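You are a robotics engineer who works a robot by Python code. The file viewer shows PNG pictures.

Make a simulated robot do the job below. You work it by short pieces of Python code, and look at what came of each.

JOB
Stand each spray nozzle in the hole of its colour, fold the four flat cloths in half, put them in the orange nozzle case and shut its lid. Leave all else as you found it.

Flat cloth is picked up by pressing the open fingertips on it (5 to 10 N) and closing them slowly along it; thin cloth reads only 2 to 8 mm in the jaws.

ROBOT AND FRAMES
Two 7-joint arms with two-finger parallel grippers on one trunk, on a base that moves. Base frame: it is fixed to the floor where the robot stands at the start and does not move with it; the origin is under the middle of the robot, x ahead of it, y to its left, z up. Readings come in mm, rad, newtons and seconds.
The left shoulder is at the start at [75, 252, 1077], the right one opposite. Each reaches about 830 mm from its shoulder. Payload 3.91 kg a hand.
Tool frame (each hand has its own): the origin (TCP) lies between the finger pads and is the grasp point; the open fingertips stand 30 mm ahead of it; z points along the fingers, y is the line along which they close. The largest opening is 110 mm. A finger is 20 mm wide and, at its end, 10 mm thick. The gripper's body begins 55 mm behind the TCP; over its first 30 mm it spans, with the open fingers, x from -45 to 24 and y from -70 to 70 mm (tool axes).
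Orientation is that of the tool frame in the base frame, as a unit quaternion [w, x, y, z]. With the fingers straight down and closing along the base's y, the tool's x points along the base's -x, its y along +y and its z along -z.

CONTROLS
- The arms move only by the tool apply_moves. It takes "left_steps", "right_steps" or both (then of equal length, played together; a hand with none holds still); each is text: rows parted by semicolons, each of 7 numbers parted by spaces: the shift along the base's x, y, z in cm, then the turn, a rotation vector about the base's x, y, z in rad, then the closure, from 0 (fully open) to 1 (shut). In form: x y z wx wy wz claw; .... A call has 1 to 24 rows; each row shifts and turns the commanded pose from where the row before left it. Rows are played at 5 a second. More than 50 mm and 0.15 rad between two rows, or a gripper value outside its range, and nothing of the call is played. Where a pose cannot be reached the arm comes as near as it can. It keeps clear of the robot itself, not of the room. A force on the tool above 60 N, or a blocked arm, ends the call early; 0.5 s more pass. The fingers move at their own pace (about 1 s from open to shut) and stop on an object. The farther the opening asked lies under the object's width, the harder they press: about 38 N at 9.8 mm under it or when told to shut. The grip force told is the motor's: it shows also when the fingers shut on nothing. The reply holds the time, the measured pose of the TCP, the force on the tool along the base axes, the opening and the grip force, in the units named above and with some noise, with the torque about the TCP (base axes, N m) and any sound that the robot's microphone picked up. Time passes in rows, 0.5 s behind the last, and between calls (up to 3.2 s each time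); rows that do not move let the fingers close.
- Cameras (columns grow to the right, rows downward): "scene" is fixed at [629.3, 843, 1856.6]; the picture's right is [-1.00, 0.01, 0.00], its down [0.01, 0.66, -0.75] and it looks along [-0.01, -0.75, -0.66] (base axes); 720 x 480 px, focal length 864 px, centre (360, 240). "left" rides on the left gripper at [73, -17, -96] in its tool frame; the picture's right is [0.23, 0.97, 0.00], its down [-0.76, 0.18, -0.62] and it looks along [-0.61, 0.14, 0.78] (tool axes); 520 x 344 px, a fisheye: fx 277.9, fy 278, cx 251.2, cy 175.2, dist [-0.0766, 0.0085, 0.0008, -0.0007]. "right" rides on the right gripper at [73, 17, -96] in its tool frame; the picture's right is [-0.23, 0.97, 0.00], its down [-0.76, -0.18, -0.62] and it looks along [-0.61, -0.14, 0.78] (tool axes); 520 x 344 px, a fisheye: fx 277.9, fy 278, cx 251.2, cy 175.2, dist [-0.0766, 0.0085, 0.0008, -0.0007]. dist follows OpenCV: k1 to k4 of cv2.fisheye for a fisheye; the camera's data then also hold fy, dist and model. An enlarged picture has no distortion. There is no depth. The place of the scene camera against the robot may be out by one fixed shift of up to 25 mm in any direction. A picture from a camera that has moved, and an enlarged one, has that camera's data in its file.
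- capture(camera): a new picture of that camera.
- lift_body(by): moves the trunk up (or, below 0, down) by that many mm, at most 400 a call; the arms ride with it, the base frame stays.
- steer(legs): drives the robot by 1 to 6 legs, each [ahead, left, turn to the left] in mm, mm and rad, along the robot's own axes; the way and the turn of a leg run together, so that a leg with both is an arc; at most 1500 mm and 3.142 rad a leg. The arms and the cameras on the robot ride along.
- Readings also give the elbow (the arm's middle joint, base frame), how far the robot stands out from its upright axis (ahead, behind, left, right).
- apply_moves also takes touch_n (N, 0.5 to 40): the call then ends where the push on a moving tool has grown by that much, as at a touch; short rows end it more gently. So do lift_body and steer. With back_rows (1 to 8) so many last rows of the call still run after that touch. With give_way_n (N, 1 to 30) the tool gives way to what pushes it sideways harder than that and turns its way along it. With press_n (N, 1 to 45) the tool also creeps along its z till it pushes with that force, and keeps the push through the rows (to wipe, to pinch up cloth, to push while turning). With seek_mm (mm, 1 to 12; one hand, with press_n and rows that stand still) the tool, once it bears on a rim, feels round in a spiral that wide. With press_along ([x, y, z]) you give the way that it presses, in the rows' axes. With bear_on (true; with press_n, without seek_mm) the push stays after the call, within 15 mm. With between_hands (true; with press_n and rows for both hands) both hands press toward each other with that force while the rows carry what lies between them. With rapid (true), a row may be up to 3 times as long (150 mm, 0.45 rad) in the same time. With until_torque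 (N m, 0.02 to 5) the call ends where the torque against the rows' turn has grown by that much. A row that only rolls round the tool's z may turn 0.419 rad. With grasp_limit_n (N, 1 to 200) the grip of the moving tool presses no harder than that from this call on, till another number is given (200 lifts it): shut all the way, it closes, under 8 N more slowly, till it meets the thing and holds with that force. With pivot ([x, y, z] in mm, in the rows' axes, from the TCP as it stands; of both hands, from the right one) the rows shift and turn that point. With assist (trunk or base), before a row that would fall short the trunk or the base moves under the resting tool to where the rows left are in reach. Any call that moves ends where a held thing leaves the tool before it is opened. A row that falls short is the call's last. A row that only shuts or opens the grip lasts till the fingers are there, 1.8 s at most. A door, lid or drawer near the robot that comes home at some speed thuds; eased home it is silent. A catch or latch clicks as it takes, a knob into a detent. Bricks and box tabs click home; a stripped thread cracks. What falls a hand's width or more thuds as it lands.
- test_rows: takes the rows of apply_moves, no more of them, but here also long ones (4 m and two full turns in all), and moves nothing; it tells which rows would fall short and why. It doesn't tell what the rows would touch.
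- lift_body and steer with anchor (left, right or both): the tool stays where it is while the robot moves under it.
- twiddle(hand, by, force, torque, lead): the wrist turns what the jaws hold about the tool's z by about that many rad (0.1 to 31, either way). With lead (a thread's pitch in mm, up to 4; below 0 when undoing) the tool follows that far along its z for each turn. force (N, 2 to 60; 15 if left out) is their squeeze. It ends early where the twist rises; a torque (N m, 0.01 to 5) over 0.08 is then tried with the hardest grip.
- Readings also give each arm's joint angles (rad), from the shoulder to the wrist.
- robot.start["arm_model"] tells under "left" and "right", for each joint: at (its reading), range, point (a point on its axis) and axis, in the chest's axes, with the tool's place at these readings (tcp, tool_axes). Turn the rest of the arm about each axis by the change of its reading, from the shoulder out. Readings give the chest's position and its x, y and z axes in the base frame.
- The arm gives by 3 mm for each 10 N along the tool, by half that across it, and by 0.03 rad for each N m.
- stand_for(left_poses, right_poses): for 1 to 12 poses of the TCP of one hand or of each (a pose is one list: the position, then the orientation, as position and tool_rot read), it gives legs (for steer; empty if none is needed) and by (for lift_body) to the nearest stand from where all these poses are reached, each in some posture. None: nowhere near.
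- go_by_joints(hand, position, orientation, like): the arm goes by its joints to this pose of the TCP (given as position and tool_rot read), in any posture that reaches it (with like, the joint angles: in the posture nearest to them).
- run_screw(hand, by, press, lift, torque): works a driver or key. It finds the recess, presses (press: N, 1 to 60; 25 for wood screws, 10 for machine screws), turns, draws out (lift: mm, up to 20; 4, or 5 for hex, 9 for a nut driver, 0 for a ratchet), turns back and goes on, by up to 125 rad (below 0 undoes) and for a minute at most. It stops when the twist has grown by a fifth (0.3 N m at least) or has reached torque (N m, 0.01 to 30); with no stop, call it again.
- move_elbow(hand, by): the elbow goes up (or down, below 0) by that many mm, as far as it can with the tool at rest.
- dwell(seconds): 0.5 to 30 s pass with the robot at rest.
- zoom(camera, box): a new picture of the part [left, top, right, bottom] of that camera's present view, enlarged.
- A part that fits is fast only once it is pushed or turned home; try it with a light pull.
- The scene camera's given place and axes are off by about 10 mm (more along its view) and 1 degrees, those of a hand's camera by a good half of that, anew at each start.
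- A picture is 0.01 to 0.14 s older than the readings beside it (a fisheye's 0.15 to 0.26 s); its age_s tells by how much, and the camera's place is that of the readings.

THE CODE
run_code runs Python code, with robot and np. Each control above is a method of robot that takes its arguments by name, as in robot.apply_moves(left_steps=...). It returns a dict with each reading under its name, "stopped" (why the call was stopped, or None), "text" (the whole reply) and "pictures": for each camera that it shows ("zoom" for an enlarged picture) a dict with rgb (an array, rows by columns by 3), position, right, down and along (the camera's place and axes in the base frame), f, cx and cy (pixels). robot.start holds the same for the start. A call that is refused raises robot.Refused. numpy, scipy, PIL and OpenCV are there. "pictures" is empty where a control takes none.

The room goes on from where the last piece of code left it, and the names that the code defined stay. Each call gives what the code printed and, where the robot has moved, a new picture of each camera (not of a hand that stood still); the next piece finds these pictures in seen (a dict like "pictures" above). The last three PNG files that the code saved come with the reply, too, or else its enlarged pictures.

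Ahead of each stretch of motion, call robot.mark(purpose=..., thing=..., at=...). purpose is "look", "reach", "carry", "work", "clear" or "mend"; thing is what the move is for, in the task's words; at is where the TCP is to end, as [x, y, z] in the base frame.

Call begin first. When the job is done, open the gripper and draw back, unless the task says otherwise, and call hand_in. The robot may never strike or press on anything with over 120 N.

Request:
begin()

```text
The code runs in /workdir/runs/start0.
time: 0.0
left_position: [422.2, 392.5, 1053.7]
left_tool_rot: [-0.003, -0.002, 1.0, 0.0]
left_force: [0.0, 0.0, 0.0]
left_moment: [0.0, 0.0, 0.0]
left_gripper_width: 110.0
left_finger_force: 0.1
left_joint angles: [0.295, 2.117, 0.436, 1.944, 2.115, -1.508, 0.546]
left_elbow: [147.0, 529.9, 1249.0]
right_position: [238.4, -590.5, 968.1]
right_tool_rot: [0.001, 0.0, 1.0, -0.002]
right_force: [0.0, 0.0, 0.0]
right_moment: [0.0, 0.0, 0.0]
right_gripper_width: 110.0
right_finger_force: 0.1
right_joint angles: [1.421, 2.246, -1.016, 2.053, 1.929, -1.363, -0.113]
right_elbow: [-60.0, -527.0, 1210.1]
trunk travel left (down, up): [-341.0, 173.0]
robot x, y, heading: [-0.1, 2.2, -0.0]
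stands out: [470.0, 310.0, 610.0, 660.0]
chest position: [57.4, -0.0, 1087.9]
chest axes: [[0.8544, 0.0, -0.5196], [0.0, 1.0, 0.0], [0.5196, 0.0, 0.8544]]
at 0 s; pictures: scene, right, left
```

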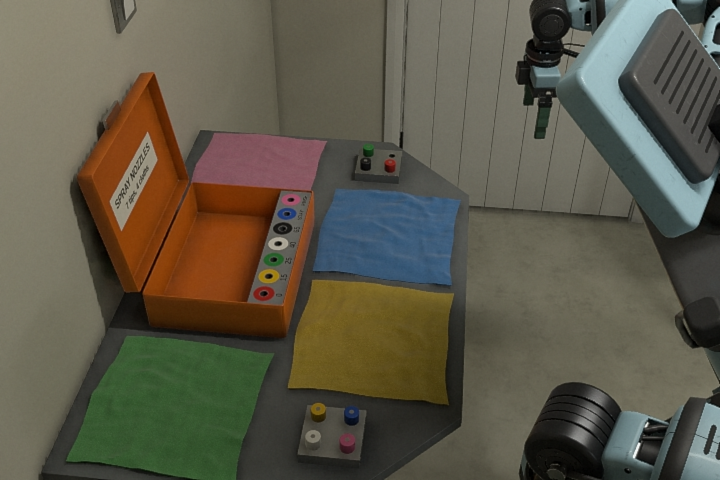

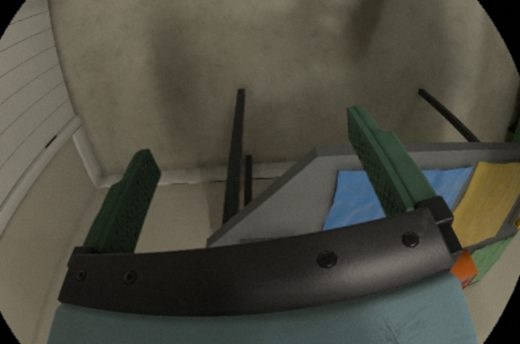

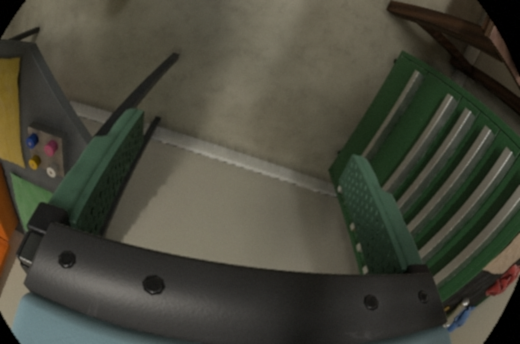

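```python
import json
print(robot.start.keys())
for k,v in robot.start['pictures'].items():
    print(k,{a:(b if a!='rgb' else b.shape) for a,b in v.items()})
print(robot.start['arm_model'])
from PIL import Image
def zs(box,name,cam='scene'):
    r=robot.zoom(camera=cam,box=box)
    p=r['pictures']['zoom']
    Image.fromarray(p['rgb']).save(name)
    return p
z1=zs([220,170,340,330],'z1.png')
z2=zs([280,390,400,470],'z2.png')
z3=zs([330,130,420,190],'z3.png')
print({a:(b if a!='rgb' else b.shape) for a,b in z1.items()})
```

```text
dict_keys(['stopped', 'text', 'time', 'left_position', 'left_tool_rot', 'left_force', 'left_moment', 'left_gripper_width', 'left_finger_force', 'left_joint angles', 'left_elbow', 'right_position', 'right_tool_rot', 'right_force', 'right_moment', 'right_gripper_width', 'right_finger_force', 'right_joint angles', 'right_elbow', 'trunk travel left (down, up)', 'robot x, y, heading', 'stands out', 'chest position', 'chest axes', 'pictures', 'arm_model'])
scene {'position': array([ 629.3,  843. , 1856.6]), 'right': array([-0.9999,  0.014 ,  0.    ]), 'down': array([ 0.0092,  0.6584, -0.7526]), 'along': array([-0.0105, -0.7525, -0.6585]), 'f': 863.6, 'cx': 360.0, 'cy': 240.0, 'age_s': 0.088, 'rgb': (480, 720, 3)}
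right {'position': array([ 166.1, -573.3, 1063.6]), 'right': array([ 0.227 ,  0.9739, -0.0027]), 'down': array([ 0.76  , -0.1754,  0.6259]), 'along': array([ 0.6091, -0.1441, -0.78  ]), 'f': 277.9, 'cx': 251.2, 'cy': 175.2, 'fy': 278.0, 'dist': array([-0.0766,  0.0085,  0.0008, -0.0007]), 'model': 'fisheye', 'age_s': 0.198, 'rgb': (344, 520, 3)}
left {'position': array([ 350.5,  375. , 1150.1]), 'right': array([-0.2298,  0.9732,  0.0018]), 'down': array([0.7637, 0.1792, 0.6202]), 'along': array([ 0.6033,  0.1438, -0.7845]), 'f': 277.9, 'cx': 251.2, 'cy': 175.2, 'fy': 278.0, 'dist': array([-0.0766,  0.0085,  0.0008, -0.0007]), 'model': 'fisheye', 'age_s': 0.215, 'rgb': (344, 520, 3)}
{'left': {'at': [0.29566, 2.11726, 0.43703, 1.94447, 2.11482, -1.50762, 0.54699], 'range': [[-1.15192, 2.96706], [-0.40143, 2.56563], [-2.56563, 2.56563], [0.03491, 2.51327], [-2.86234, 2.86234], [-2.00713, 2.00713], [-3.00197, 3.00197]], 'point': [[20.0, 182.0, 0.0], [20.0, 252.0, 0.0], [4.9, 337.3, 49.6], [-7.5, 529.7, 183.8], [71.7, 500.4, 242.3], [231.3, 392.4, 323.0], [259.7, 392.4, 275.9]], 'axis': [[0.0, -1.0, 0.0], [0.9566, 0.0, 0.2913], [0.1514, -0.8543, -0.4972], [0.6304, 0.4709, -0.6172], [-0.7641, 0.5167, -0.3862], [-0.4435, -0.8555, -0.2672], [-0.5158, -0.0001, 0.8567]], 'slides': [False, False, False, False, False, False, False], 'tcp': [329.3, 392.5, 160.2], 'tool_axes': [[-0.8567, -0.0028, -0.5158], [-0.0025, 1.0, -0.0013], [0.5158, 0.0001, -0.8567]]}, 'right': {'at': [1.42052, 2.24711, -1.01491, 2.05181, 1.92876, -1.36258, -0.11292], 'range': [[-1.15192, 2.96706], [-0.40143, 2.56563], [-2.56563, 2.56563], [0.03491, 2.51327], [-2.86234, 2.86234], [-2.00713, 2.00713], [-3.00197, 3.00197]], 'point': [[20.0, -182.0, 0.0], [20.0, -252.0, 0.0], [-41.8, -329.9, 9.4], [-163.9, -527.5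, 43.9], [-78.1, -566.5, 84.8], [117.6, -589.6, 154.0], [146.3, -589.8, 107.1]], 'axis': [[0.0, -1.0, 0.0], [-0.1497, 0.0, -0.9887], [-0.6189, -0.7799, 0.0937], [-0.2797, 0.3303, 0.9015], [0.937, -0.1106, 0.3313], [-0.0978, -0.9937, -0.055], [0.5217, -0.0041, -0.8531]], 'slides': [False, False, False, False, False, False, False], 'tcp': [216.8, -590.4, -8.1], 'tool_axes': [[-0.8531, -0.0006, -0.5217], [0.0017, 1.0, -0.0038], [0.5217, -0.0041, -0.8531]]}}
{'position': array([ 629.3,  843. , 1856.6]), 'right': array([-0.9999,  0.014 ,  0.    ]), 'down': array([ 0.0092,  0.6584, -0.7526]), 'along': array([-0.0105, -0.7525, -0.6585]), 'f': 2590.7, 'cx': 600.0, 'cy': 210.0, 'age_s': 0.088, 'rgb': (480, 720, 3)}
at 0 s; pictures: z1.png, z2.png, z3.png
```

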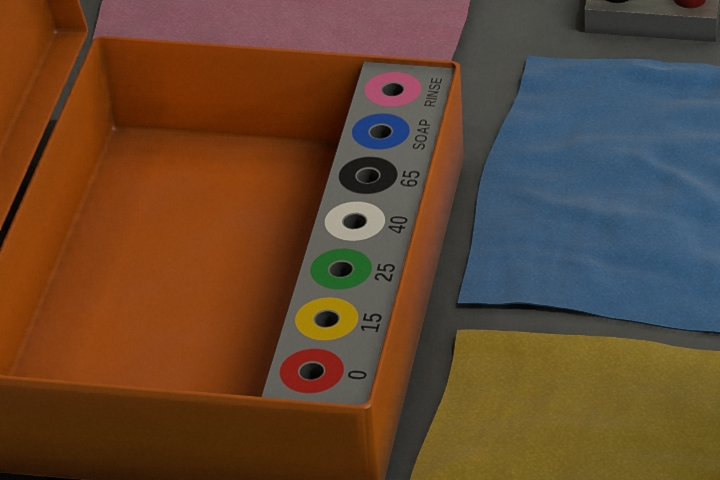

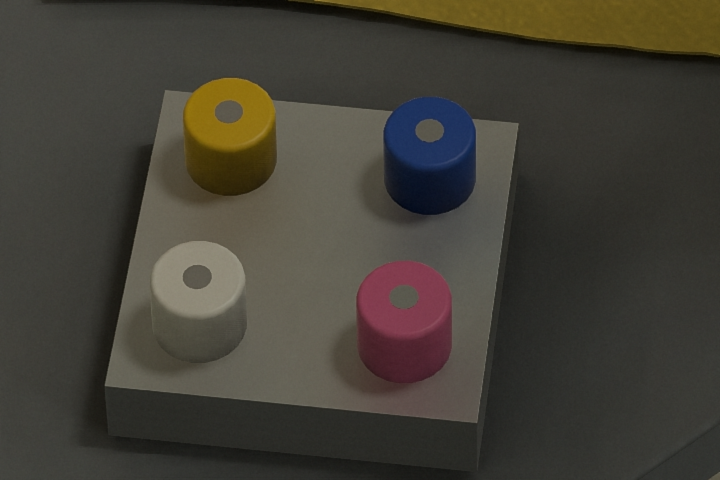

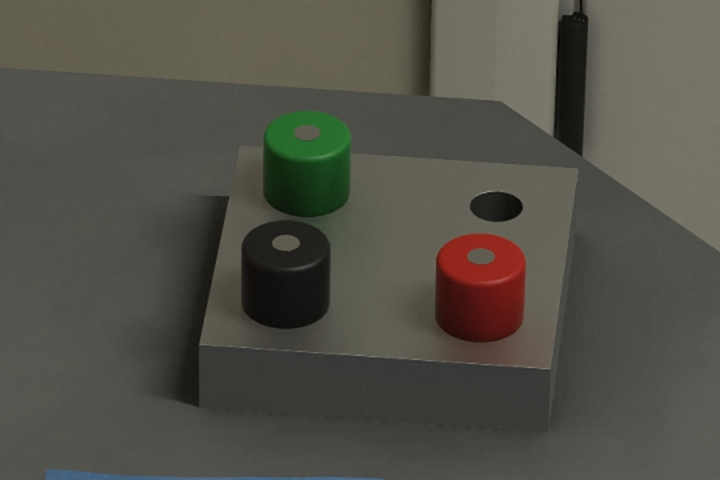

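```python
z4=zs([60,60,330,345],'z4.png')
z5=zs([40,230,400,480],'z5.png')
z6=zs([170,110,490,320],'z6.png')
```

```text
at 0 s; pictures: z4.png, z5.png, z6.png
```

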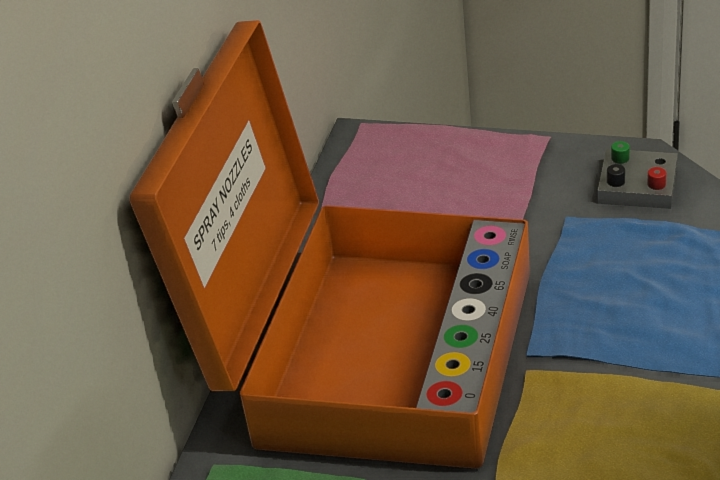

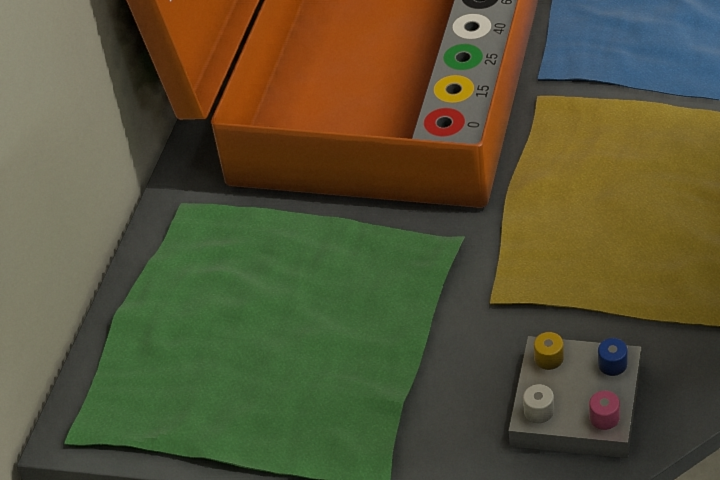

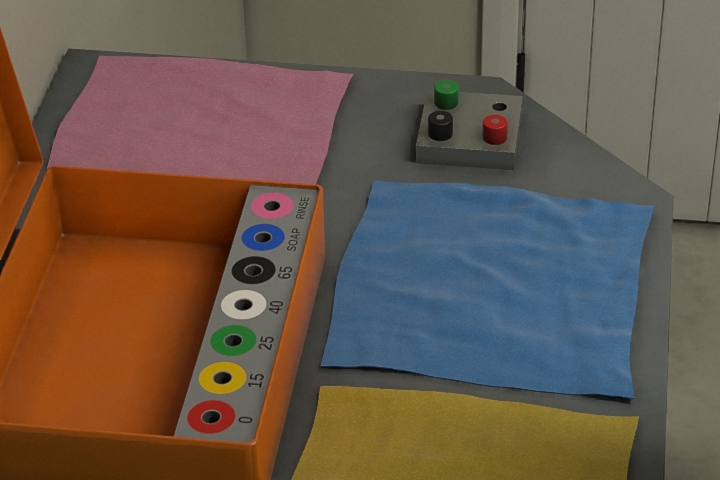

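```python
zl=zs([0,30,130,240],'zl.png','left')
zr=zs([300,120,520,300],'zr.png','right')
z7=zs([70,60,180,160],'z7.png')
print({a:(b if a!='rgb' else b.shape) for a,b in zl.items()})
print({a:(b if a!='rgb' else b.shape) for a,b in zr.items()})
```

```text
{'position': array([ 350.5,  375. , 1150.1]), 'right': array([-0.2298,  0.9732,  0.0018]), 'down': array([0.7637, 0.1792, 0.6202]), 'along': array([ 0.6033,  0.1438, -0.7845]), 'f': 205.1, 'cx': 439.7, 'cy': 439.7, 'age_s': 0.215, 'rgb': (520, 520, 3)}
{'position': array([ 166.1, -573.3, 1063.6]), 'right': array([ 0.227 ,  0.9739, -0.0027]), 'down': array([ 0.76  , -0.1754,  0.6259]), 'along': array([ 0.6091, -0.1441, -0.78  ]), 'f': 207.1, 'cx': 75.7, 'cy': 75.7, 'age_s': 0.198, 'rgb': (520, 520, 3)}
at 0 s; pictures: zl.png, zr.png, z7.png
```

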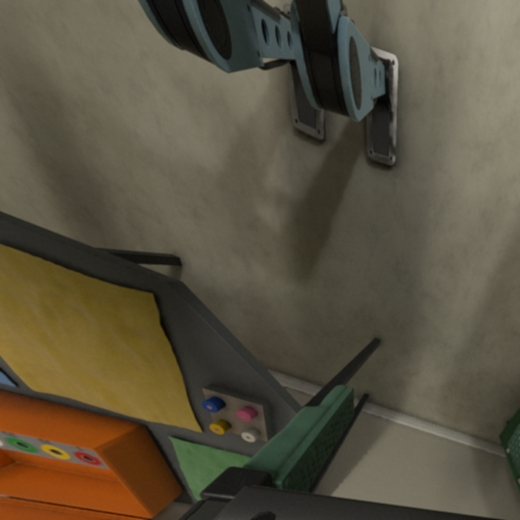

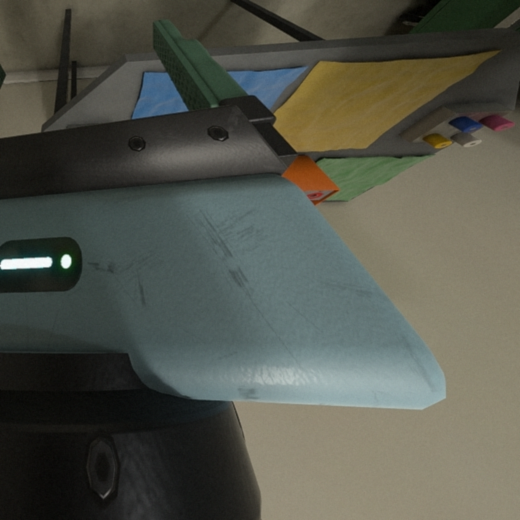

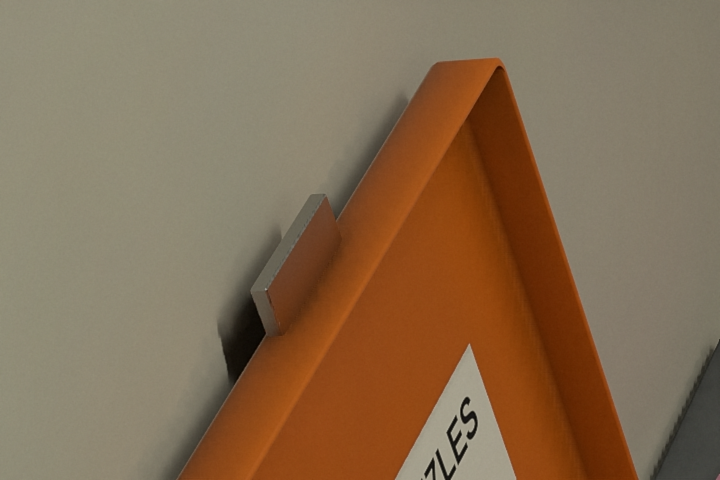

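```python
import cv2
from scipy.spatial.transform import Rotation as Rot
np.set_printoptions(precision=1,suppress=True,linewidth=160)
def ray(p,u,v):
    if p.get('model')=='fisheye':
        K=np.array([[p['f'],0,p['cx']],[0,p['fy'],p['cy']],[0,0,1.]])
        xd=(u-p['cx'])/p['f']; yd=(v-p['cy'])/p['fy']
        td=np.hypot(xd,yd); k=p['dist']; t=td
        for i in range(30):
            t=t-(t*(1+k[0]*t**2+k[1]*t**4+k[2]*t**6+k[3]*t**8)-td)/(1+3*k[0]*t**2+5*k[1]*t**4+7*k[2]*t**6+9*k[3]*t**8)
        s=np.sin(t)/max(td,1e-9)
        d=p['right']*xd*s+p['down']*yd*s+p['along']*np.cos(t)
    else:
        d=p['right']*(u-p['cx'])/p['f']+p['down']*(v-p['cy'])/p['f']+p['along']
    return np.array(p['position'],float),d/np.linalg.norm(d)
def proj(p,X):
    d=np.array(X,float)-p['position']
    x,y,z=d@p['right'],d@p['down'],d@p['along']
    if p.get('model')=='fisheye':
        r=np.hypot(x,y); t=np.arctan2(r,z); k=p['dist']
        td=t*(1+k[0]*t**2+k[1]*t**4+k[2]*t**6+k[3]*t**8)
        return np.array([p['cx']+p['f']*td*x/r,p['cy']+p['fy']*td*y/r])
    return np.array([p['cx']+p['f']*x/z,p['cy']+p['f']*y/z])
def onz(p,u,v,z):
    o,d=ray(p,u,v); return o+d*(z-o[2])/d[2]
def tri(*obs):
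    A=np.zeros((3,3));b=np.zeros(3);R=[]
    for p,u,v in obs:
        o,d=ray(p,u,v);M=np.eye(3)-np.outer(d,d);A+=M;b+=M@o;R.append((o,M))
    X=np.linalg.solve(A,b)
    return X,[round(float(np.linalg.norm(M@(X-o))),1) for o,M in R]
S0=robot.start['pictures']['scene'];L0=robot.start['pictures']['left'];R0=robot.start['pictures']['right']
print('yellow',tri((z2,229,111),(zl,217,428)),tri((z2,229,111),(zl,217,428),(zr,441,143)))
print('blue',tri((z2,430,130),(zl,212,405)))
print('pink',tri((z2,404,296),(zl,245,414)))
print('white',tri((z2,197,276),(zl,248,437)))
print('ycorner',tri((S0,448,404),(zl,154,293)),tri((S0,448,404),(zl,154,293),(zr,501,51)))
print('ycorner2',tri((S0,288,387),(zl,201,431)))
print('gcorner',tri((S0,274,354),(zl,170,437)))
print('bluecorner',tri((S0,461,200),(zr,144,72)))
print('ycorner3',tri((S0,454,294),(zr,320,61)))
print('red hole',tri((z1,311,371),(zl,88,459)))
print('yel hole',tri((z1,326,319),(zl,55,452)))
print('tablecorner',tri((S0,462,427),(zl,181,281)),tri((S0,469,195),(zr,127,55)))
```

```text
yellow (array([677.2,  17.6, 814.3]), [14.0, 14.0]) (array([670.3,  31.2, 829. ]), [15.3, 15.0, 3.4])
blue (array([627. ,  22.4, 809.3]), [12.3, 12.3])
pink (array([635. ,  72. , 807.6]), [11.4, 11.4])
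white (array([685.1,  69.8, 816.3]), [13.0, 13.0])
ycorner (array([471.5, -22.9, 768.1]), [13.9, 13.9]) (array([469.5,   3.1, 796.7]), [15.7, 15.2, 2.5])
ycorner2 (array([726.7, -53.8, 781.1]), [16.1, 16.1])
gcorner (array([ 751.1, -114.8,  790.6]), [16.1, 16.1])
bluecorner (array([ 408.1, -508.3,  777.9]), [0.1, 0.1])
ycorner3 (array([ 446.4, -231.9,  785.6]), [3.4, 3.4])
red hole (array([ 764.4, -183.6,  863.6]), [18.5, 18.5])
yel hole (array([ 757.6, -225.8,  863.6]), [19.7, 19.7])
tablecorner (array([450.8,   3.8, 746. ]), [14.8, 14.8]) (array([ 382.9, -535.4,  763.6]), [6.7, 6.7])
at 0 s; pictures: none, as the robot has not moved
```

```python
def projN(p,X):
    d=X-p['position']
    x,y,z=d@p['right'],d@p['down'],d@p['along']
    if p.get('model')=='fisheye':
        r=np.hypot(x,y)+1e-9; t=np.arctan2(r,z); k=p['dist']
        td=t*(1+k[0]*t**2+k[1]*t**4+k[2]*t**6+k[3]*t**8)
        return p['cx']+p['f']*td*x/r,p['cy']+p['fy']*td*y/r
    return p['cx']+p['f']*x/z,p['cy']+p['f']*y/z
def ortho(p,z,x0,x1,y0,y1,s=1.0,name=None,grid=100):
    # up = +x, left=+y
    xs=np.arange(x1,x0,-1/s); ys=np.arange(y1,y0,-1/s)
    X=np.stack([np.repeat(xs[:,None],len(ys),1),np.repeat(ys[None],len(xs),0),np.full((len(xs),len(ys)),z)],-1)
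    u,v=projN(p,X)
    im=cv2.remap(p['rgb'],u.astype(np.float32),v.astype(np.float32),cv2.INTER_CUBIC)
    im=np.ascontiguousarray(im)
    if grid:
        ov=im.copy()
        for x in range(int(np.ceil(x0/grid)*grid),int(x1),grid):
            r=int(round((x1-x)*s)); cv2.line(ov,(0,r),(im.shape[1],r),(255,255,255),1); cv2.putText(im,str(x),(2,r-2),0,0.4,(255,255,0),1); cv2.putText(ov,str(x),(2,r-2),0,0.4,(255,255,0),1)
        for y in range(int(np.ceil(y0/grid)*grid),int(y1),grid):
            c=int(round((y1-y)*s)); cv2.line(ov,(c,0),(c,im.shape[0]),(255,255,255),1); cv2.putText(im,str(y),(c+2,12),0,0.4,(255,255,0),1); cv2.putText(ov,str(y),(c+2,12),0,0.4,(255,255,0),1)
        im=cv2.addWeighted(im,0.7,ov,0.3,0)
    if name: Image.fromarray(im).save(name)
    return im
ortho(S0,780,300,1150,-900,250,0.9,'o1.png')
ortho(L0,780,300,1150,-900,250,0.9,'o2.png')
ortho(R0,780,300,1150,-900,250,0.9,'o3.png');
```

```text
at 0 s; pictures: o1.png, o2.png, o3.png
```

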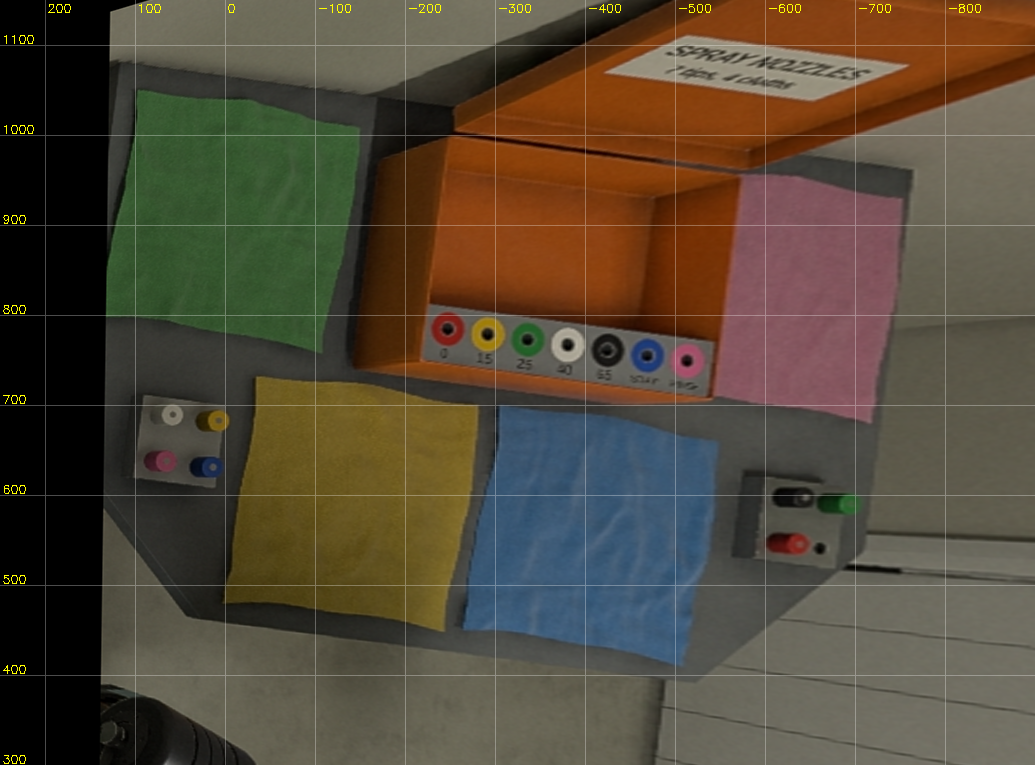

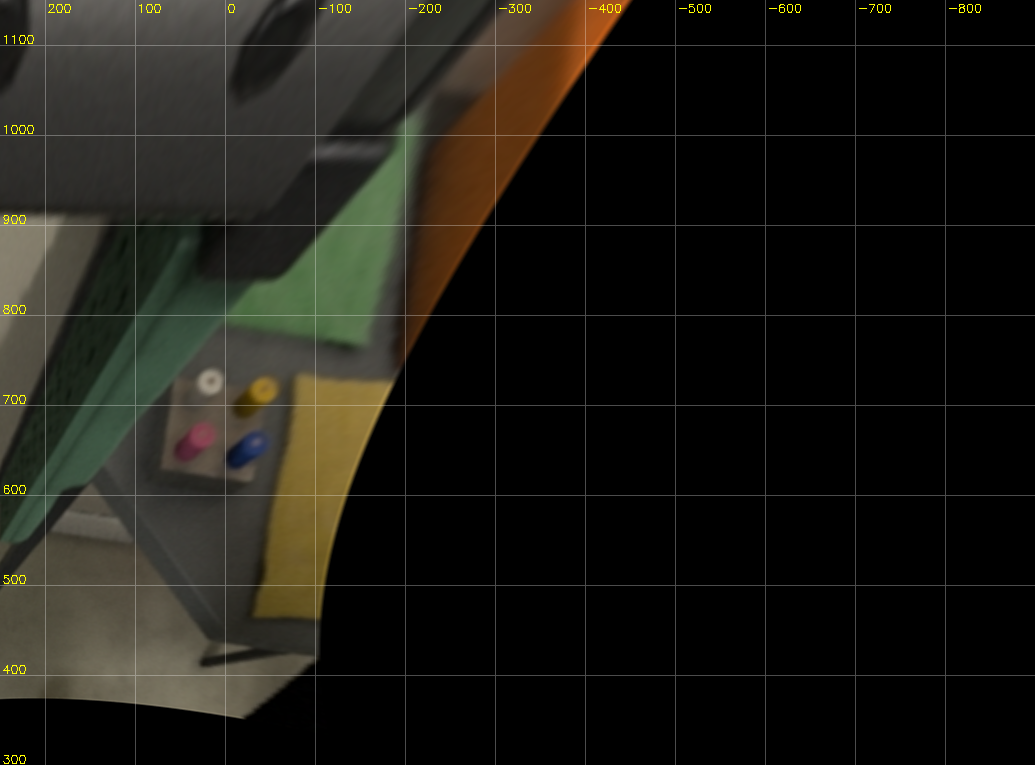

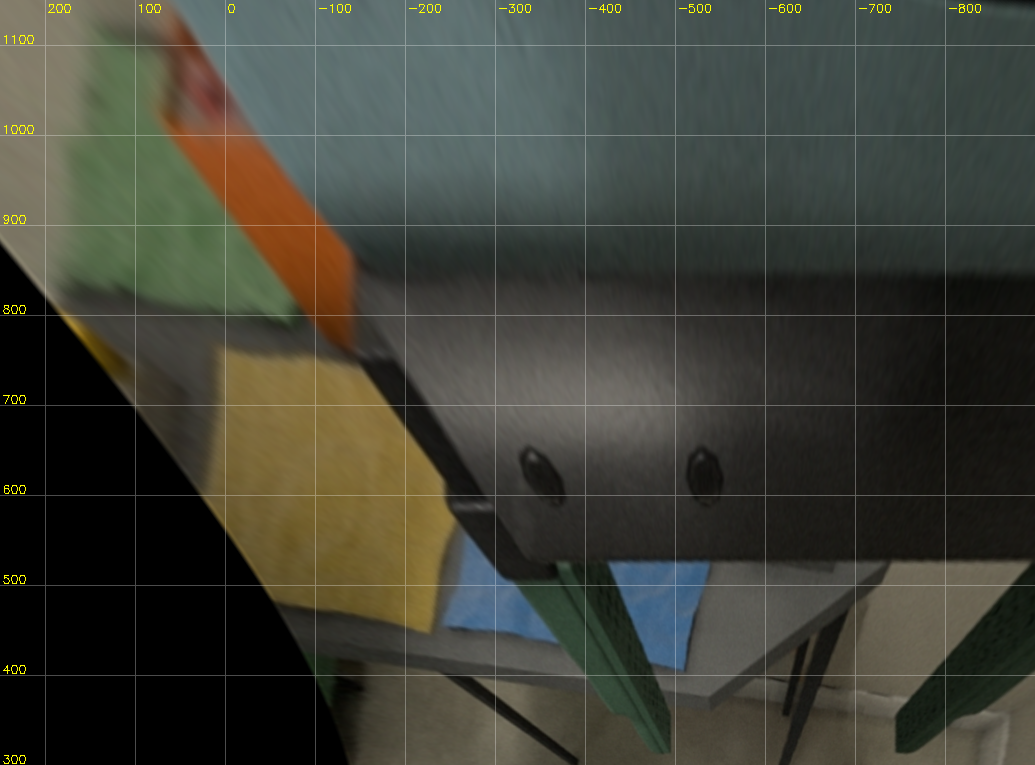

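```python
from scipy.optimize import least_squares
def adj(p,dt,dr):
    q=dict(p); R=Rot.from_rotvec(dr).as_matrix()
    q['position']=np.array(p['position'])+dt
    for k in('right','down','along'): q[k]=R@np.array(p[k])
    return q
pts={ # name: list of (cam id, pic,u,v)
'yel':[(0,z2,229,111),(1,zl,217,428),(2,zr,441,143)],
'blu':[(0,z2,430,130),(1,zl,212,405)],
'pnk':[(0,z2,404,296),(1,zl,245,414)],
'wht':[(0,z2,197,276),(1,zl,248,437)],
'yc1':[(0,S0,448,404.5),(1,zl,154,293),(2,zr,501,51)],
'yc2':[(0,z5,490,303),(1,zl,201,431)],
'gc':[(0,z5,464,237),(1,zl,170,437)],
'bc':[(0,z6,654,206),(2,zr,144,72)],
'bc2':[(0,z6,633,397),(2,zr,308,67)],
'yc3':[(0,z6,638,417),(2,zr,320,61)],
'redh':[(0,z1,311,371),(1,zl,88,459)],
'yelh':[(0,z1,326,319),(1,zl,55,452)]}
names=list(pts)
def res(x):
    r=[]
    for c in range(3):
        r+=list(x[6*c:6*c+3]/[15,5,5][c]); r+=list(x[6*c+3:6*c+6]/[0.012,0.007,0.007][c])
    for i,n in enumerate(names):
        X=x[19+3*i:22+3*i]
        for c,p,u,v in pts[n]:
            o,d=ray(adj(p,x[6*c:6*c+3],x[6*c+3:6*c+6]),u,v)
            r+=list(np.cross(X-o,d)/[1.0,2.0,4.0][c])
        if n in('yc1','yc2','gc','bc','bc2','yc3'): r.append((X[2]-x[18])/2)
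    return np.array(r)
x0=np.r_[np.zeros(18),800,np.concatenate([tri(*[o[1:] for o in pts[n]])[0] for n in names])]
s=least_squares(res,x0); x=s.x
print(s.cost,x[18]); 
for c in range(3): print(x[6*c:6*c+3],np.degrees(x[6*c+3:6*c+6]))
for i,n in enumerate(names): print(n,x[19+3*i:22+3*i])
SC=(x[:3].copy(),x[3:6].copy()); ZT=x[18]
sc=lambda p: adj(p,*SC)
ortho(sc(S0),ZT,300,1150,-900,250,0.9,'o1.png')
print('door foot',onz(sc(S0),550,213,0),'wall')
for n,(u,v) in dict(fl=(462,427),fr=(469,195),br=(200,130),bl=(40,474)).items(): print(n,onz(sc(S0),u,v,ZT))
```

```text
7.302144391857831 803.7978123303199
[-11.8   3.5   9.7] [-0.6 -0.1 -0.7]
[ 3.6 -1.7 -1.6] [0.2 0.2 0.3]
[-2.3  1.3  0.5] [0.1 0.  0.1]
yel [660.4  28.2 835.7]
blu [610.7  34.8 834.1]
pnk [617.8  84.  833.6]
wht [667.5  79.7 838.3]
yc1 [461.    0.3 803.4]
yc2 [710.  -40.8 802.8]
gc [ 735.6 -110.2  805.3]
bc [ 382.9 -512.1  803.9]
bc2 [ 427.7 -266.5  804.4]
yc3 [ 425.8 -245.5  802.9]
redh [ 751.1 -179.5  875.4]
yelh [ 745.2 -222.7  874.3]
door foot [  -94.2 -1458.7     0. ] wall
fl [444.4  43.7 803.8]
fr [ 364.2 -527.9  803.8]
br [ 933.3 -780.1  803.8]
bl [1060.4  110.3  803.8]
at 0 s; pictures: o1.png
```

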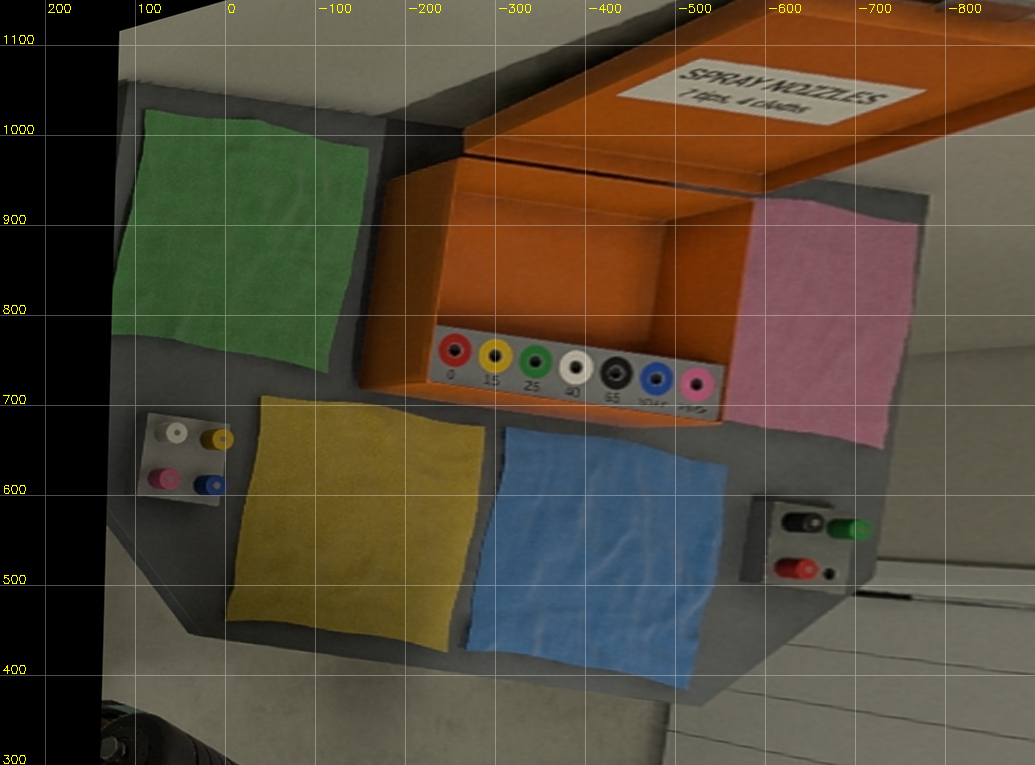

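```python
TH=np.radians(-8.0); O=np.array([404.3,-242.1,0.]); U=np.array([np.cos(TH),np.sin(TH),0]); V=np.array([-np.sin(TH),np.cos(TH),0]); Z=np.array([0,0,1.])
def T(u,v,z): return O+U*u+V*v+Z*z
def toT(X): d=np.array(X,float)-O; return np.array([d@U,d@V,d[2]])
def vert(p,top,bot,zb):
    B=onz(p,*bot,zb); o,d=ray(p,*top)
    t=((B-o)[:2]@d[:2])/(d[:2]@d[:2]); return toT(B),toT(o+t*d)
print('case front-left corner',vert(sc(z5),(484,146),(487,208),ZT))
print('case back-left corner',vert(sc(z5),(212,124),(224,186),ZT))
print('block',vert(sc(z2),(478,422),(477,469),ZT),vert(sc(z3),(551,368),(549,429),ZT))
for zr_ in (875,880):
  print('rim',[toT(onz(sc(z4),u,v,zr_)) for u,v in[(478,414),(240,393),(323,206),(529,221)]])
print('strip',[toT(onz(sc(z1),u,v,874)) for u,v in[(262,397),(364,403),(364,63),(454,68)]])
HP=dict(red=(311,371),yellow=(326,319),green=(341,269),white=(355,221),black=(368,176),blue=(380,131),pink=(392,89))
for k,(u,v) in HP.items(): print(k,toT(onz(sc(z1),u,v,874)))
NP=dict(yellow=(z2,229,111),blue=(z2,430,130),pink=(z2,404,296),white=(z2,197,276),green=(z3,307,132),black=(z3,286,242),red=(z3,481,256))
for k,(p,u,v) in NP.items(): print(k,toT(onz(sc(p),u,v,843)))
print('noz dia',np.linalg.norm(onz(sc(z2),357,300,843)-onz(sc(z2),452,300,843)),'hole',np.linalg.norm(onz(sc(z3),470,206,825)-onz(sc(z3),523,206,825)),np.linalg.norm(onz(sc(z1),298,371,874)-onz(sc(z1),324,371,874)))
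print('noz h',vert(sc(z2),(403,338),(403,380),825))
for n,l in dict(green=[(z5,180,204),(z5,464,237),(z5,64,443)],yellow=[(z5,538,96),(z5,490,303),(S0,448,404.5),(z6,638,417)],blue=[(z6,373,181),(z6,654,206),(z6,633,397),(z6,321,367)],pink=[(z6,99,56),(z6,354,74)]).items():
    print(n,[toT(onz(sc(p),u,v,ZT+1)) for p,u,v in l])
# lid points on planes v=const
def onv(p,u,v,vv):
    o,d=ray(p,u,v); t=(vv-(o-O)@V)/(d@V); return toT(o+t*d)
print('lid left side',[onv(sc(z4),u,v,122) for u,v in[(236,390),(209,390),(156,195),(130,196)]])
print('lid right side',[onv(sc(z4),u,v,-185) for u,v in[(318,203),(259,21),(236,22)]])
```

```text
case front-left corner (array([296.2, 139.3, 803.8]), array([294.4, 138.9, 879.5]))
case back-left corner (array([531.4, 139.5, 803.8]), array([529.8, 138.7, 879.3]))
block (array([145.3, 378.6, 803.8]), array([145. , 378.6, 822.9])) (array([ 144. , -310.7,  803.8]), array([ 144. , -310.7,  823.1]))
rim [array([296.8, 134. , 875. ]), array([533.4, 131.7, 875. ]), array([ 532.3, -175.5,  875. ]), array([ 295.1, -174. ,  875. ])]
rim [array([295.6, 139. , 880. ]), array([531. , 136.6, 880. ]), array([ 529.9, -169. ,  880. ]), array([ 294. , -167.5,  880. ])]
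strip [array([357.6, 131.9, 874. ]), array([301.7, 130.2, 874. ]), array([ 357.1, -168.9,  874. ]), array([ 299.9, -170.2,  874. ])]
red [335.2 109.  874. ]
yellow [335.1  66.8 874. ]
green [334.7  24.5 874. ]
white [334.5 -18.  874. ]
black [334.4 -59.4 874. ]
blue [ 334.9 -102.6  874. ]
pink [ 334.9 -144.6  874. ]
yellow [215.  309.1 843. ]
blue [164.9 309.3 843. ]
pink [165.1 359.2 843. ]
white [215.2 359.  843. ]
green [ 213.9 -379.9  843. ]
black [ 213.9 -330.1  843. ]
red [ 163.9 -329.6  843. ]
noz dia 22.708960052007914 hole 13.862976366105604 14.283584728261985
noz h (array([164.1, 370.3, 825. ]), array([163.9, 370.3, 841.7]))
green [array([562.7, 165.7, 804.8]), array([309.4, 175.6, 804.8]), array([571.6, 415. , 804.8])]
yellow [array([273.9,  -5.1, 804.8]), array([274.6, 244.3, 804.8]), array([ 22.5, 249. , 804.8]), array([ 21.8,   1.7, 804.8])]
blue [array([ 269.3, -277.6,  804.8]), array([  16.4, -269.3,  804.8]), array([ 26.5, -20.6, 804.8]), array([277.5, -27.5, 804.8])]
pink [array([ 564.2, -448.5,  804.8]), array([ 310.8, -445.5,  804.8])]
lid left side [array([541.5, 122. , 868.9]), array([569.5, 122. , 865.9]), array([ 573.8,  122. , 1104.3]), array([ 598.3,  122. , 1101.2])]
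lid right side [array([ 541.2, -185. ,  871.5]), array([ 573.1, -185. , 1104.6]), array([ 598.2, -185. , 1101.8])]
at 0 s; pictures: none, as the robot has not moved
```

```python
for n,(u,v) in dict(leg1=(178,262),leg2=(378,341),leg3=(365,397)).items(): print(n,toT(onz(zl,u,v,0)))
for n,(u,v) in dict(legr1=(241,91),legr2=(249,156),legr3=(421,92)).items(): print(n,toT(onz(R0,u,v,0)))
for n,(u,v) in dict(foot1=(310,140),foot2=(382,165),heel2=(385,52)).items(): print(n,onz(zl,u,v,20))
def ony(p,u,v,y):
    o,d=ray(p,u,v); return o+d*(y-o[1])/d[1]
for (u,v) in [(558,88),(680,235),(645,225),(690,310),(719,380)]:
    print((u,v),ony(sc(S0),u,v,0),ony(sc(S0),u,v,-120),ony(sc(S0),u,v,120))
print('knee',ony(zl,230,68,-100),ony(zl,335,118,100))
print('chair',[toT(onz(L0,u,v,450)) for u,v in [(403,52),(335,165)]])
a=zs([480,0,720,480],'a.png'); b=zs([0,0,260,170],'b.png','left'); c=zs([260,0,520,170],'c.png','right')
```

```text
leg1 [ 214.3 -445.9    0. ]
leg2 [216.1 401.4   0. ]
leg3 [562.  387.2   0. ]
legr1 [ 218.4 -442.3    0. ]
legr2 [ 545.  -440.1    0. ]
legr3 [228.9 402.4   0. ]
foot1 [ 105.1 -114.9   20. ]
foot2 [102.3 116.2  20. ]
heel2 [-99.3 112.6  20. ]
(558, 88) [ 372.9    0.  1362.3] [ 338.2 -120.  1290.8] [ 407.6  120.  1433.7]
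(680, 235) [ 180.6   -0.  1140.5] [ 118.7 -120.  1037.6] [ 242.6  120.  1243.4]
(645, 225) [ 230.3   -0.  1158.4] [ 175.4 -120.  1058.1] [ 285.2  120.  1258.8]
(690, 310) [ 132.8    0.  1001.2] [  64.1 -120.   878.6] [ 201.6  120.  1123.9]
(719, 380) [ 50.2   0.  848.2] [ -30.2 -120.   703.9] [130.6 120.  992.5]
knee [ 130.  -100.   378.5] [143.5 100.  387.6]
chair [array([-194.3, 1045.3,  450. ]), array([ 238.5, 1043.7,  450. ])]
at 0 s; pictures: a.png, b.png, c.png
```

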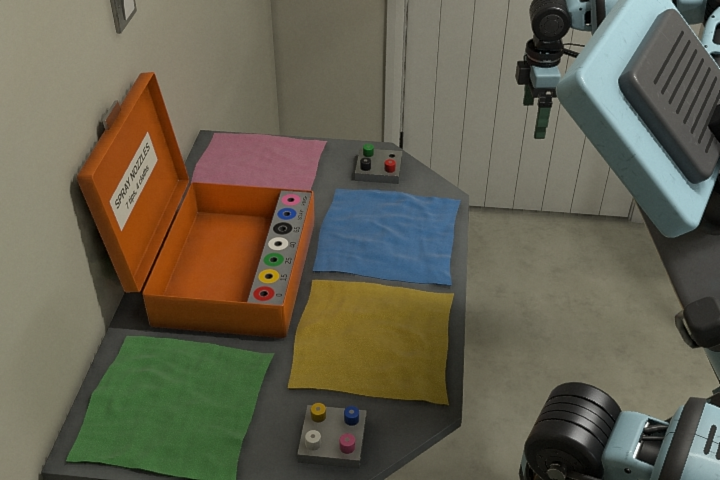

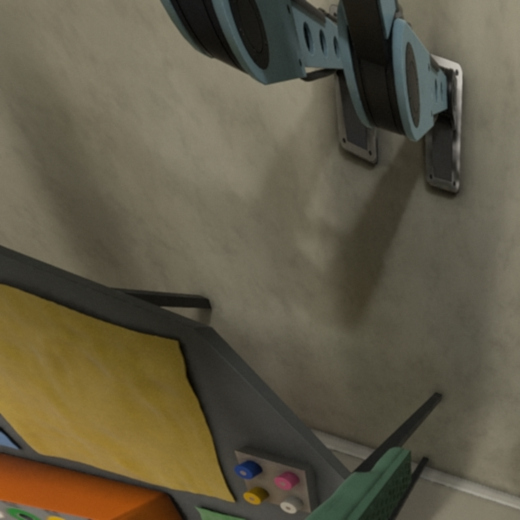

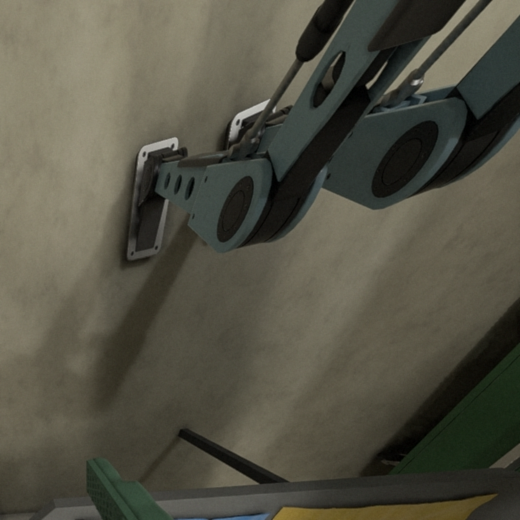

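```python
RD=Rot.from_quat([0,1,0,0])
def ori(yaw=0,tilt=0,roll=0,tdir=0):
    # yaw about vertical (deg, table frame); tilt: fingers lean toward direction tdir (deg, table frame)
    ax=Rot.from_rotvec([0,0,TH+np.radians(tdir)]).apply([0,-1,0])
    return Rot.from_rotvec(ax*np.radians(tilt))*Rot.from_rotvec([0,0,TH+np.radians(yaw)])*RD
def q4(R): x,y,z,w=R.as_quat(); return [w,x,y,z]
def Rq(q): return Rot.from_quat([q[1],q[2],q[3],q[0]])
def rel(P,R,stand):
    u0,v0,h=stand; Rb=Rot.from_rotvec([0,0,TH+np.radians(h)])
    return Rb.inv().apply(P-T(u0,v0,0)),Rb.inv()*R
def sf(stand,L=None,Rr=None):
    f=lambda l:[list(map(float,rel(T(*p),R,stand)[0]))+list(map(float,q4(rel(T(*p),R,stand)[1]))) for p,R in l]
    kw={}
    if L: kw['left_poses']=f(L)
    if Rr: kw['right_poses']=f(Rr)
    r=robot.stand_for(**kw); return r
r=sf((-170,-15,0),[((165,359,870),ori())]); print(r)
for u0 in(-230,-180,-130):
    st=(u0,-15,0)
    print('u0',u0)
    g=lambda r:(r.get('legs'),r.get('by')) if r else r
    print(' noz',g(sf(st,[((165,359,860),ori()),((335,-145,910),ori()),((335,67,910),ori())],[((214,-380,860),ori()),((335,109,910),ori())])))
    print(' near cloth y0',g(sf(st,[((45,210,835),ori()),((250,210,835),ori()),((45,-60,835),ori())],[((45,35,835),ori()),((250,35,835),ori()),((45,-235,835),ori())])))
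    print(' near cloth y90',g(sf(st,[((45,210,835),ori(-90)),((250,210,835),ori(-90)),((45,-60,835),ori(-90))],[((45,35,835),ori(90)),((250,35,835),ori(90)),((45,-235,835),ori(90))])))
    print(' case',g(sf(st,[((500,75,850),ori())],[((500,-105,850),ori())])))
    for v0 in(140,250):
      for tl in (0,20):
        print(' green',v0,tl,g(sf((u0,v0,0),[((540,390,835),ori(0,tl))],[((540,220,835),ori(0,tl))])))
```

```text
{'stopped': None, 'text': 'legs: []\nby: 0.0', 'legs': [], 'by': 0.0, 'pictures': {}}
u0 -230
 noz ([[150.0, 0.0, 0.0]], 100.0)
 near cloth y0 ([[0.0, 75.0, 0.0]], 100.0)
 near cloth y90 ([[0.0, 75.0, 0.0]], 100.0)
 case ([[225.0, 0.0, 0.0]], 0.0)
 green 140 0 ([[225.0, 150.0, 0.0]], 0.0)
 green 140 20 ([[225.0, 75.0, 0.0]], 0.0)
 green 250 0 ([[225.0, 75.0, 0.0]], 0.0)
 green 250 20 ([[150.0, 0.0, 0.0]], -100.0)
u0 -180
 noz ([[75.0, 0.0, 0.0]], 100.0)
 near cloth y0 ([[-75.0, 75.0, 0.0]], 100.0)
 near cloth y90 ([[-75.0, 75.0, 0.0]], 100.0)
 case ([[150.0, 0.0, 0.0]], 0.0)
 green 140 0 ([[225.0, 75.0, 0.0]], 0.0)
 green 140 20 ([[150.0, 75.0, 0.0]], 0.0)
 green 250 0 ([[225.0, 0.0, 0.0]], 0.0)
 green 250 20 ([[150.0, 0.0, 0.0]], 0.0)
u0 -130
 noz ([], 100.0)
 near cloth y0 ([[-75.0, 75.0, 0.0]], 100.0)
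 near cloth y90 ([[-75.0, 75.0, 0.0]], 100.0)
 case ([[75.0, 0.0, 0.0]], 0.0)
 green 140 0 ([[150.0, 75.0, 0.0]], 0.0)
 green 140 20 ([[150.0, 0.0, 0.0]], 0.0)
 green 250 0 ([[150.0, 0.0, 0.0]], 0.0)
 green 250 20 ([[75.0, 0.0, 0.0]], 0.0)
at 0 s; pictures: scene
```

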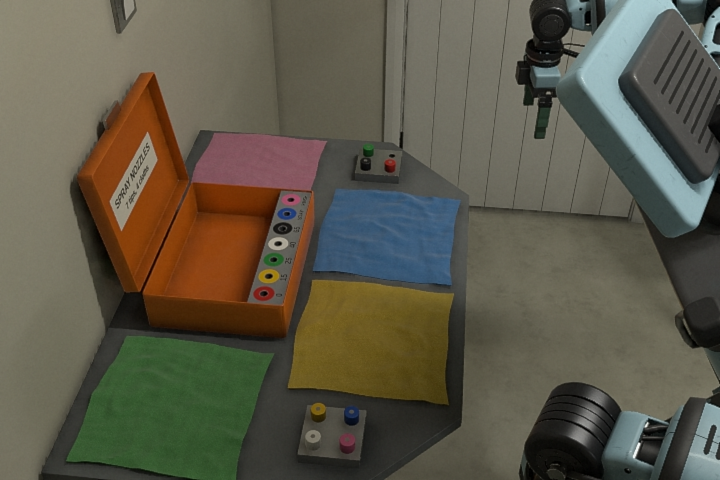

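```python
ST=robot.start
def cur(h,r=None):
    r=r or ST
    return np.array(r[h+'_position'],float),Rq(r[h+'_tool_rot'])
def longrows(h,wps,r=None):
    P,R=cur(h,r); out=[]
    for Q,S in wps:
        out.append(' '.join('%.4f'%a for a in list((Q-P)/10)+list((S*R.inv()).as_rotvec())+[0.5])); P,R=np.array(Q,float),S
    return '; '.join(out)
def orb(yaw=0,tilt=0): return Rot.from_rotvec([0,0,-TH])*ori(yaw,tilt)
for x in (600,650,700,750):
    r=robot.test_rows(left_steps=longrows('left',[(np.array([450,250,900.]),orb()),(np.array([x,250,835.]),orb())]))
    print(x,r['text'])
print(r.keys())
for y in (100,0,-50,-100):
    r=robot.test_rows(left_steps=longrows('left',[(np.array([450,250,900.]),orb()),(np.array([450,y,835.]),orb()),(np.array([220,y,835.]),orb())]))
    print(y,r['text'])
```

```text
600 every row is in reach
650 left hand would fall short: row 2 (row 2: joint 1, 2 at its end (1 is at the shoulder); short by 19.0 mm and 0.0 rad; another posture of the arm reaches the last pose; with assist the robot looks for a place from which the rows are in reach)
700 left hand would fall short: row 2 (row 2: joint 2 at its end (1 is at the shoulder); short by 70.0 mm and 0.0 rad; another posture of the arm reaches the last pose; with assist the robot looks for a place from which the rows are in reach)
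750 left hand would fall short: row 2 (row 2: joint 2 at its end (1 is at the shoulder); short by 119.0 mm and 0.0 rad; no clear posture reaches the last pose from here; it does with the base 100.0 mm ahead and 0.0 to the left; it does with the tool turned by [0.0, -0.524, 0.0] rad about the base axes; with assist the robot looks for a place from which the rows are in reach)
dict_keys(['stopped', 'text', 'left hand would fall short', 'pictures'])
100 left hand would fall short: row 2, 3 (row 2: joint 2 at its end (1 is at the shoulder); short by 14.0 mm and 0.0 rad; the last pose is in reach with the trunk moved by 100.0 mm; with assist the robot looks for a place from which the rows are in reach)
0 left hand would fall short: row 2, 3 (row 2: joint 2 at its end (1 is at the shoulder); short by 116.0 mm and 0.0 rad; another posture of the arm reaches the last pose; with assist the robot looks for a place from which the rows are in reach)
-50 left hand would fall short: row 2, 3 (row 2: joint 2 at its end (1 is at the shoulder); short by 166.0 mm and 0.0 rad; another posture of the arm reaches the last pose; with assist the robot looks for a place from which the rows are in reach)
-100 left hand would fall short: row 2, 3 (row 2: joint 2 at its end (1 is at the shoulder); short by 216.0 mm and 0.0 rad; another posture of the arm reaches the last pose; with assist the robot looks for a place from which the rows are in reach)
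at 0 s; pictures: scene
```

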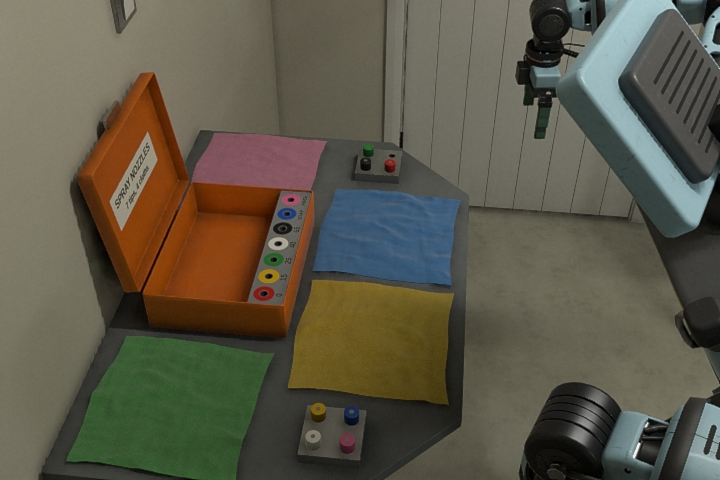

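```python
AM=robot.start['arm_model']
def rodr(a,t):
    K=np.array([[0,-a[2],a[1]],[a[2],0,-a[0]],[-a[1],a[0],0]]); return np.eye(3)+np.sin(t)*K+(1-np.cos(t))*K@K
_M={h:dict(at=np.array(AM[h]['at']),pt=np.array(AM[h]['point']),ax=np.array([np.array(a)/np.linalg.norm(a) for a in AM[h]['axis']]),tcp=np.array(AM[h]['tcp']),R=np.array(AM[h]['tool_axes']).T,rg=np.array(AM[h]['range'])) for h in('left','right')}
def fkc(h,q):
    m=_M[h]; R=np.eye(3); t=np.zeros(3); P=[];A=[]
    for i in range(7):
        P.append(R@m['pt'][i]+t); A.append(R@m['ax'][i])
        Ri=rodr(m['ax'][i],q[i]-m['at'][i]); t=R@(m['pt'][i]-Ri@m['pt'][i])+t; R=R@Ri
    return R@m['tcp']+t,R@m['R'],np.array(P),np.array(A)
def ikc(h,p,Rm,q0,it=80,marg=0.03):
    m=_M[h]; q=np.array(q0,float); lo=m['rg'][:,0]+marg; hi=m['rg'][:,1]-marg
    for k in range(it):
        x,R,P,A=fkc(h,q)
        e=np.r_[(p-x)/300,Rot.from_matrix(Rm@R.T).as_rotvec()]
        if np.linalg.norm(e)<1e-3: return q,True
        J=np.vstack([np.cross(A,x-P).T/300,A.T])
        w=np.ones(7)
        for _ in range(3):
            Jw=J*w; dq=w*(Jw.T@np.linalg.solve(Jw@Jw.T+1e-3*np.eye(6),e))
            bad=((q<=lo+1e-6)&(dq<0))|((q>=hi-1e-6)&(dq>0))
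            if not bad.any(): break
            w[bad]=0
        dq*=min(1,0.4/(np.abs(dq).max()+1e-9)); q=np.clip(q+dq,lo,hi)
    return q,False
CH0=(np.array(ST['chest position']),np.array(ST['chest axes']).T)
def ikall(h,P,R,ch=CH0,n=40,seed=0):
    rng=np.random.default_rng(seed); p=ch[1].T@(P-ch[0]); Rm=ch[1].T@R.as_matrix(); out=[]
    for i in range(n):
        q,ok=ikc(h,p,Rm,rng.uniform(_M[h]['rg'][:,0],_M[h]['rg'][:,1]))
        if ok: out.append((q,ch[1]@fkc(h,q)[2][3]+ch[0]))
    return out
np.set_printoptions(precision=2)
for P in ([450,50,835],[650,150,835],[220,100,835]):
    print(P)
    for q,e in sorted(ikall('left',np.array(P,float),orb(),n=30),key=lambda a:a[1][2]): print('  ',q,e.round())
for h in('left','right'):
    x,R,P,A=fkc(h,np.zeros(7)); print(h,x,R,P,A)
```

```text
[450, 50, 835]
   [ 1.56  0.3  -1.09  1.87  1.11 -1.97  1.34] [359. 325. 918.]
   [ 1.59  0.31 -1.13  1.87 -2.    1.94 -1.78] [362. 329. 926.]
   [ 1.6   0.32 -1.14  1.87 -1.99  1.93 -1.78] [363. 330. 928.]
   [ 1.68  0.35 -1.23  1.87  1.22 -1.85  1.4 ] [371. 339. 950.]
   [ 1.74  0.36 -1.3   1.87 -1.88  1.79 -1.72] [376. 344. 966.]
   [ 1.77  0.37 -1.33  1.87  1.29 -1.76  1.43] [378. 346. 975.]
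   [ 1.91  0.39 -1.49  1.87 -1.75  1.62 -1.68] [ 387.  352. 1015.]
   [ 2.21  0.37 -1.84  1.87 -1.55  1.32 -1.66] [ 395.  344. 1101.]
   [ 2.48  0.25 -2.15  1.87 -1.34  1.03 -1.7 ] [ 388.  311. 1178.]
   [ 2.7   0.06 -2.43  1.87  2.12 -0.73  1.29] [ 365.  252. 1243.]
[650, 150, 835]
   [ 1.69  0.19 -0.82  1.03  0.84 -1.85  0.57] [384. 293. 960.]
   [ 1.71  0.2  -0.86  1.03 -2.26  1.83 -2.56] [385. 297. 963.]
   [ 1.81  0.27 -1.12  1.03 -2.02  1.72 -2.49] [391. 315. 992.]
   [ 1.88  0.3  -1.27  1.03 -1.89  1.65 -2.46] [ 394.  322. 1010.]
   [ 1.95  0.31 -1.42  1.03  1.38 -1.58  0.7 ] [ 397.  326. 1029.]
   [ 2.06  0.32 -1.63  1.03  1.56 -1.47  0.71] [ 399.  327. 1056.]
   [ 2.23  0.28 -2.    1.03 -1.26  1.29 -2.46] [ 402.  316. 1101.]
   [ 2.26  0.26 -2.07  1.03 -1.2   1.26 -2.47] [ 402.  312. 1109.]
[220, 100, 835]
left [  20.08  252.06 -829.99] [[-1.  0.  0.]
 [ 0.  1. -0.]
 [-0.  0. -1.]] [[  20.    182.      0.  ]
 [  20.    252.      0.  ]
 [  20.    251.97  -99.82]
 [  50.06  252.03 -332.8 ]
 [  20.05  252.01 -431.05]
 [  20.08  251.97 -639.97]
 [  20.12  251.98 -694.97]] [[ 0. -1.  0.]
 [ 1.  0. -0.]
 [ 0. -0.  1.]
 [-0. -1. -0.]
 [-0. -0.  1.]
 [-0. -1. -0.]
 [-0.  0.  1.]]
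right [  20.07 -252.03 -829.94] [[-1.  0. -0.]
 [-0.  1. -0.]
 [ 0. -0. -1.]] [[  20.   -182.      0.  ]
 [  20.   -252.      0.  ]
 [  20.04 -251.99  -99.88]
 [  50.06 -251.99 -332.78]
 [  20.05 -251.98 -431.04]
 [  20.04 -252.   -639.89]
 [  20.04 -251.98 -694.88]] [[ 0. -1.  0.]
 [-1.  0. -0.]
 [-0. -0. -1.]
 [ 0. -1.  0.]
 [-0. -0. -1.]
 [-0. -1.  0.]
 [-0. -0. -1.]]
at 0 s; pictures: none, as the robot has not moved
```

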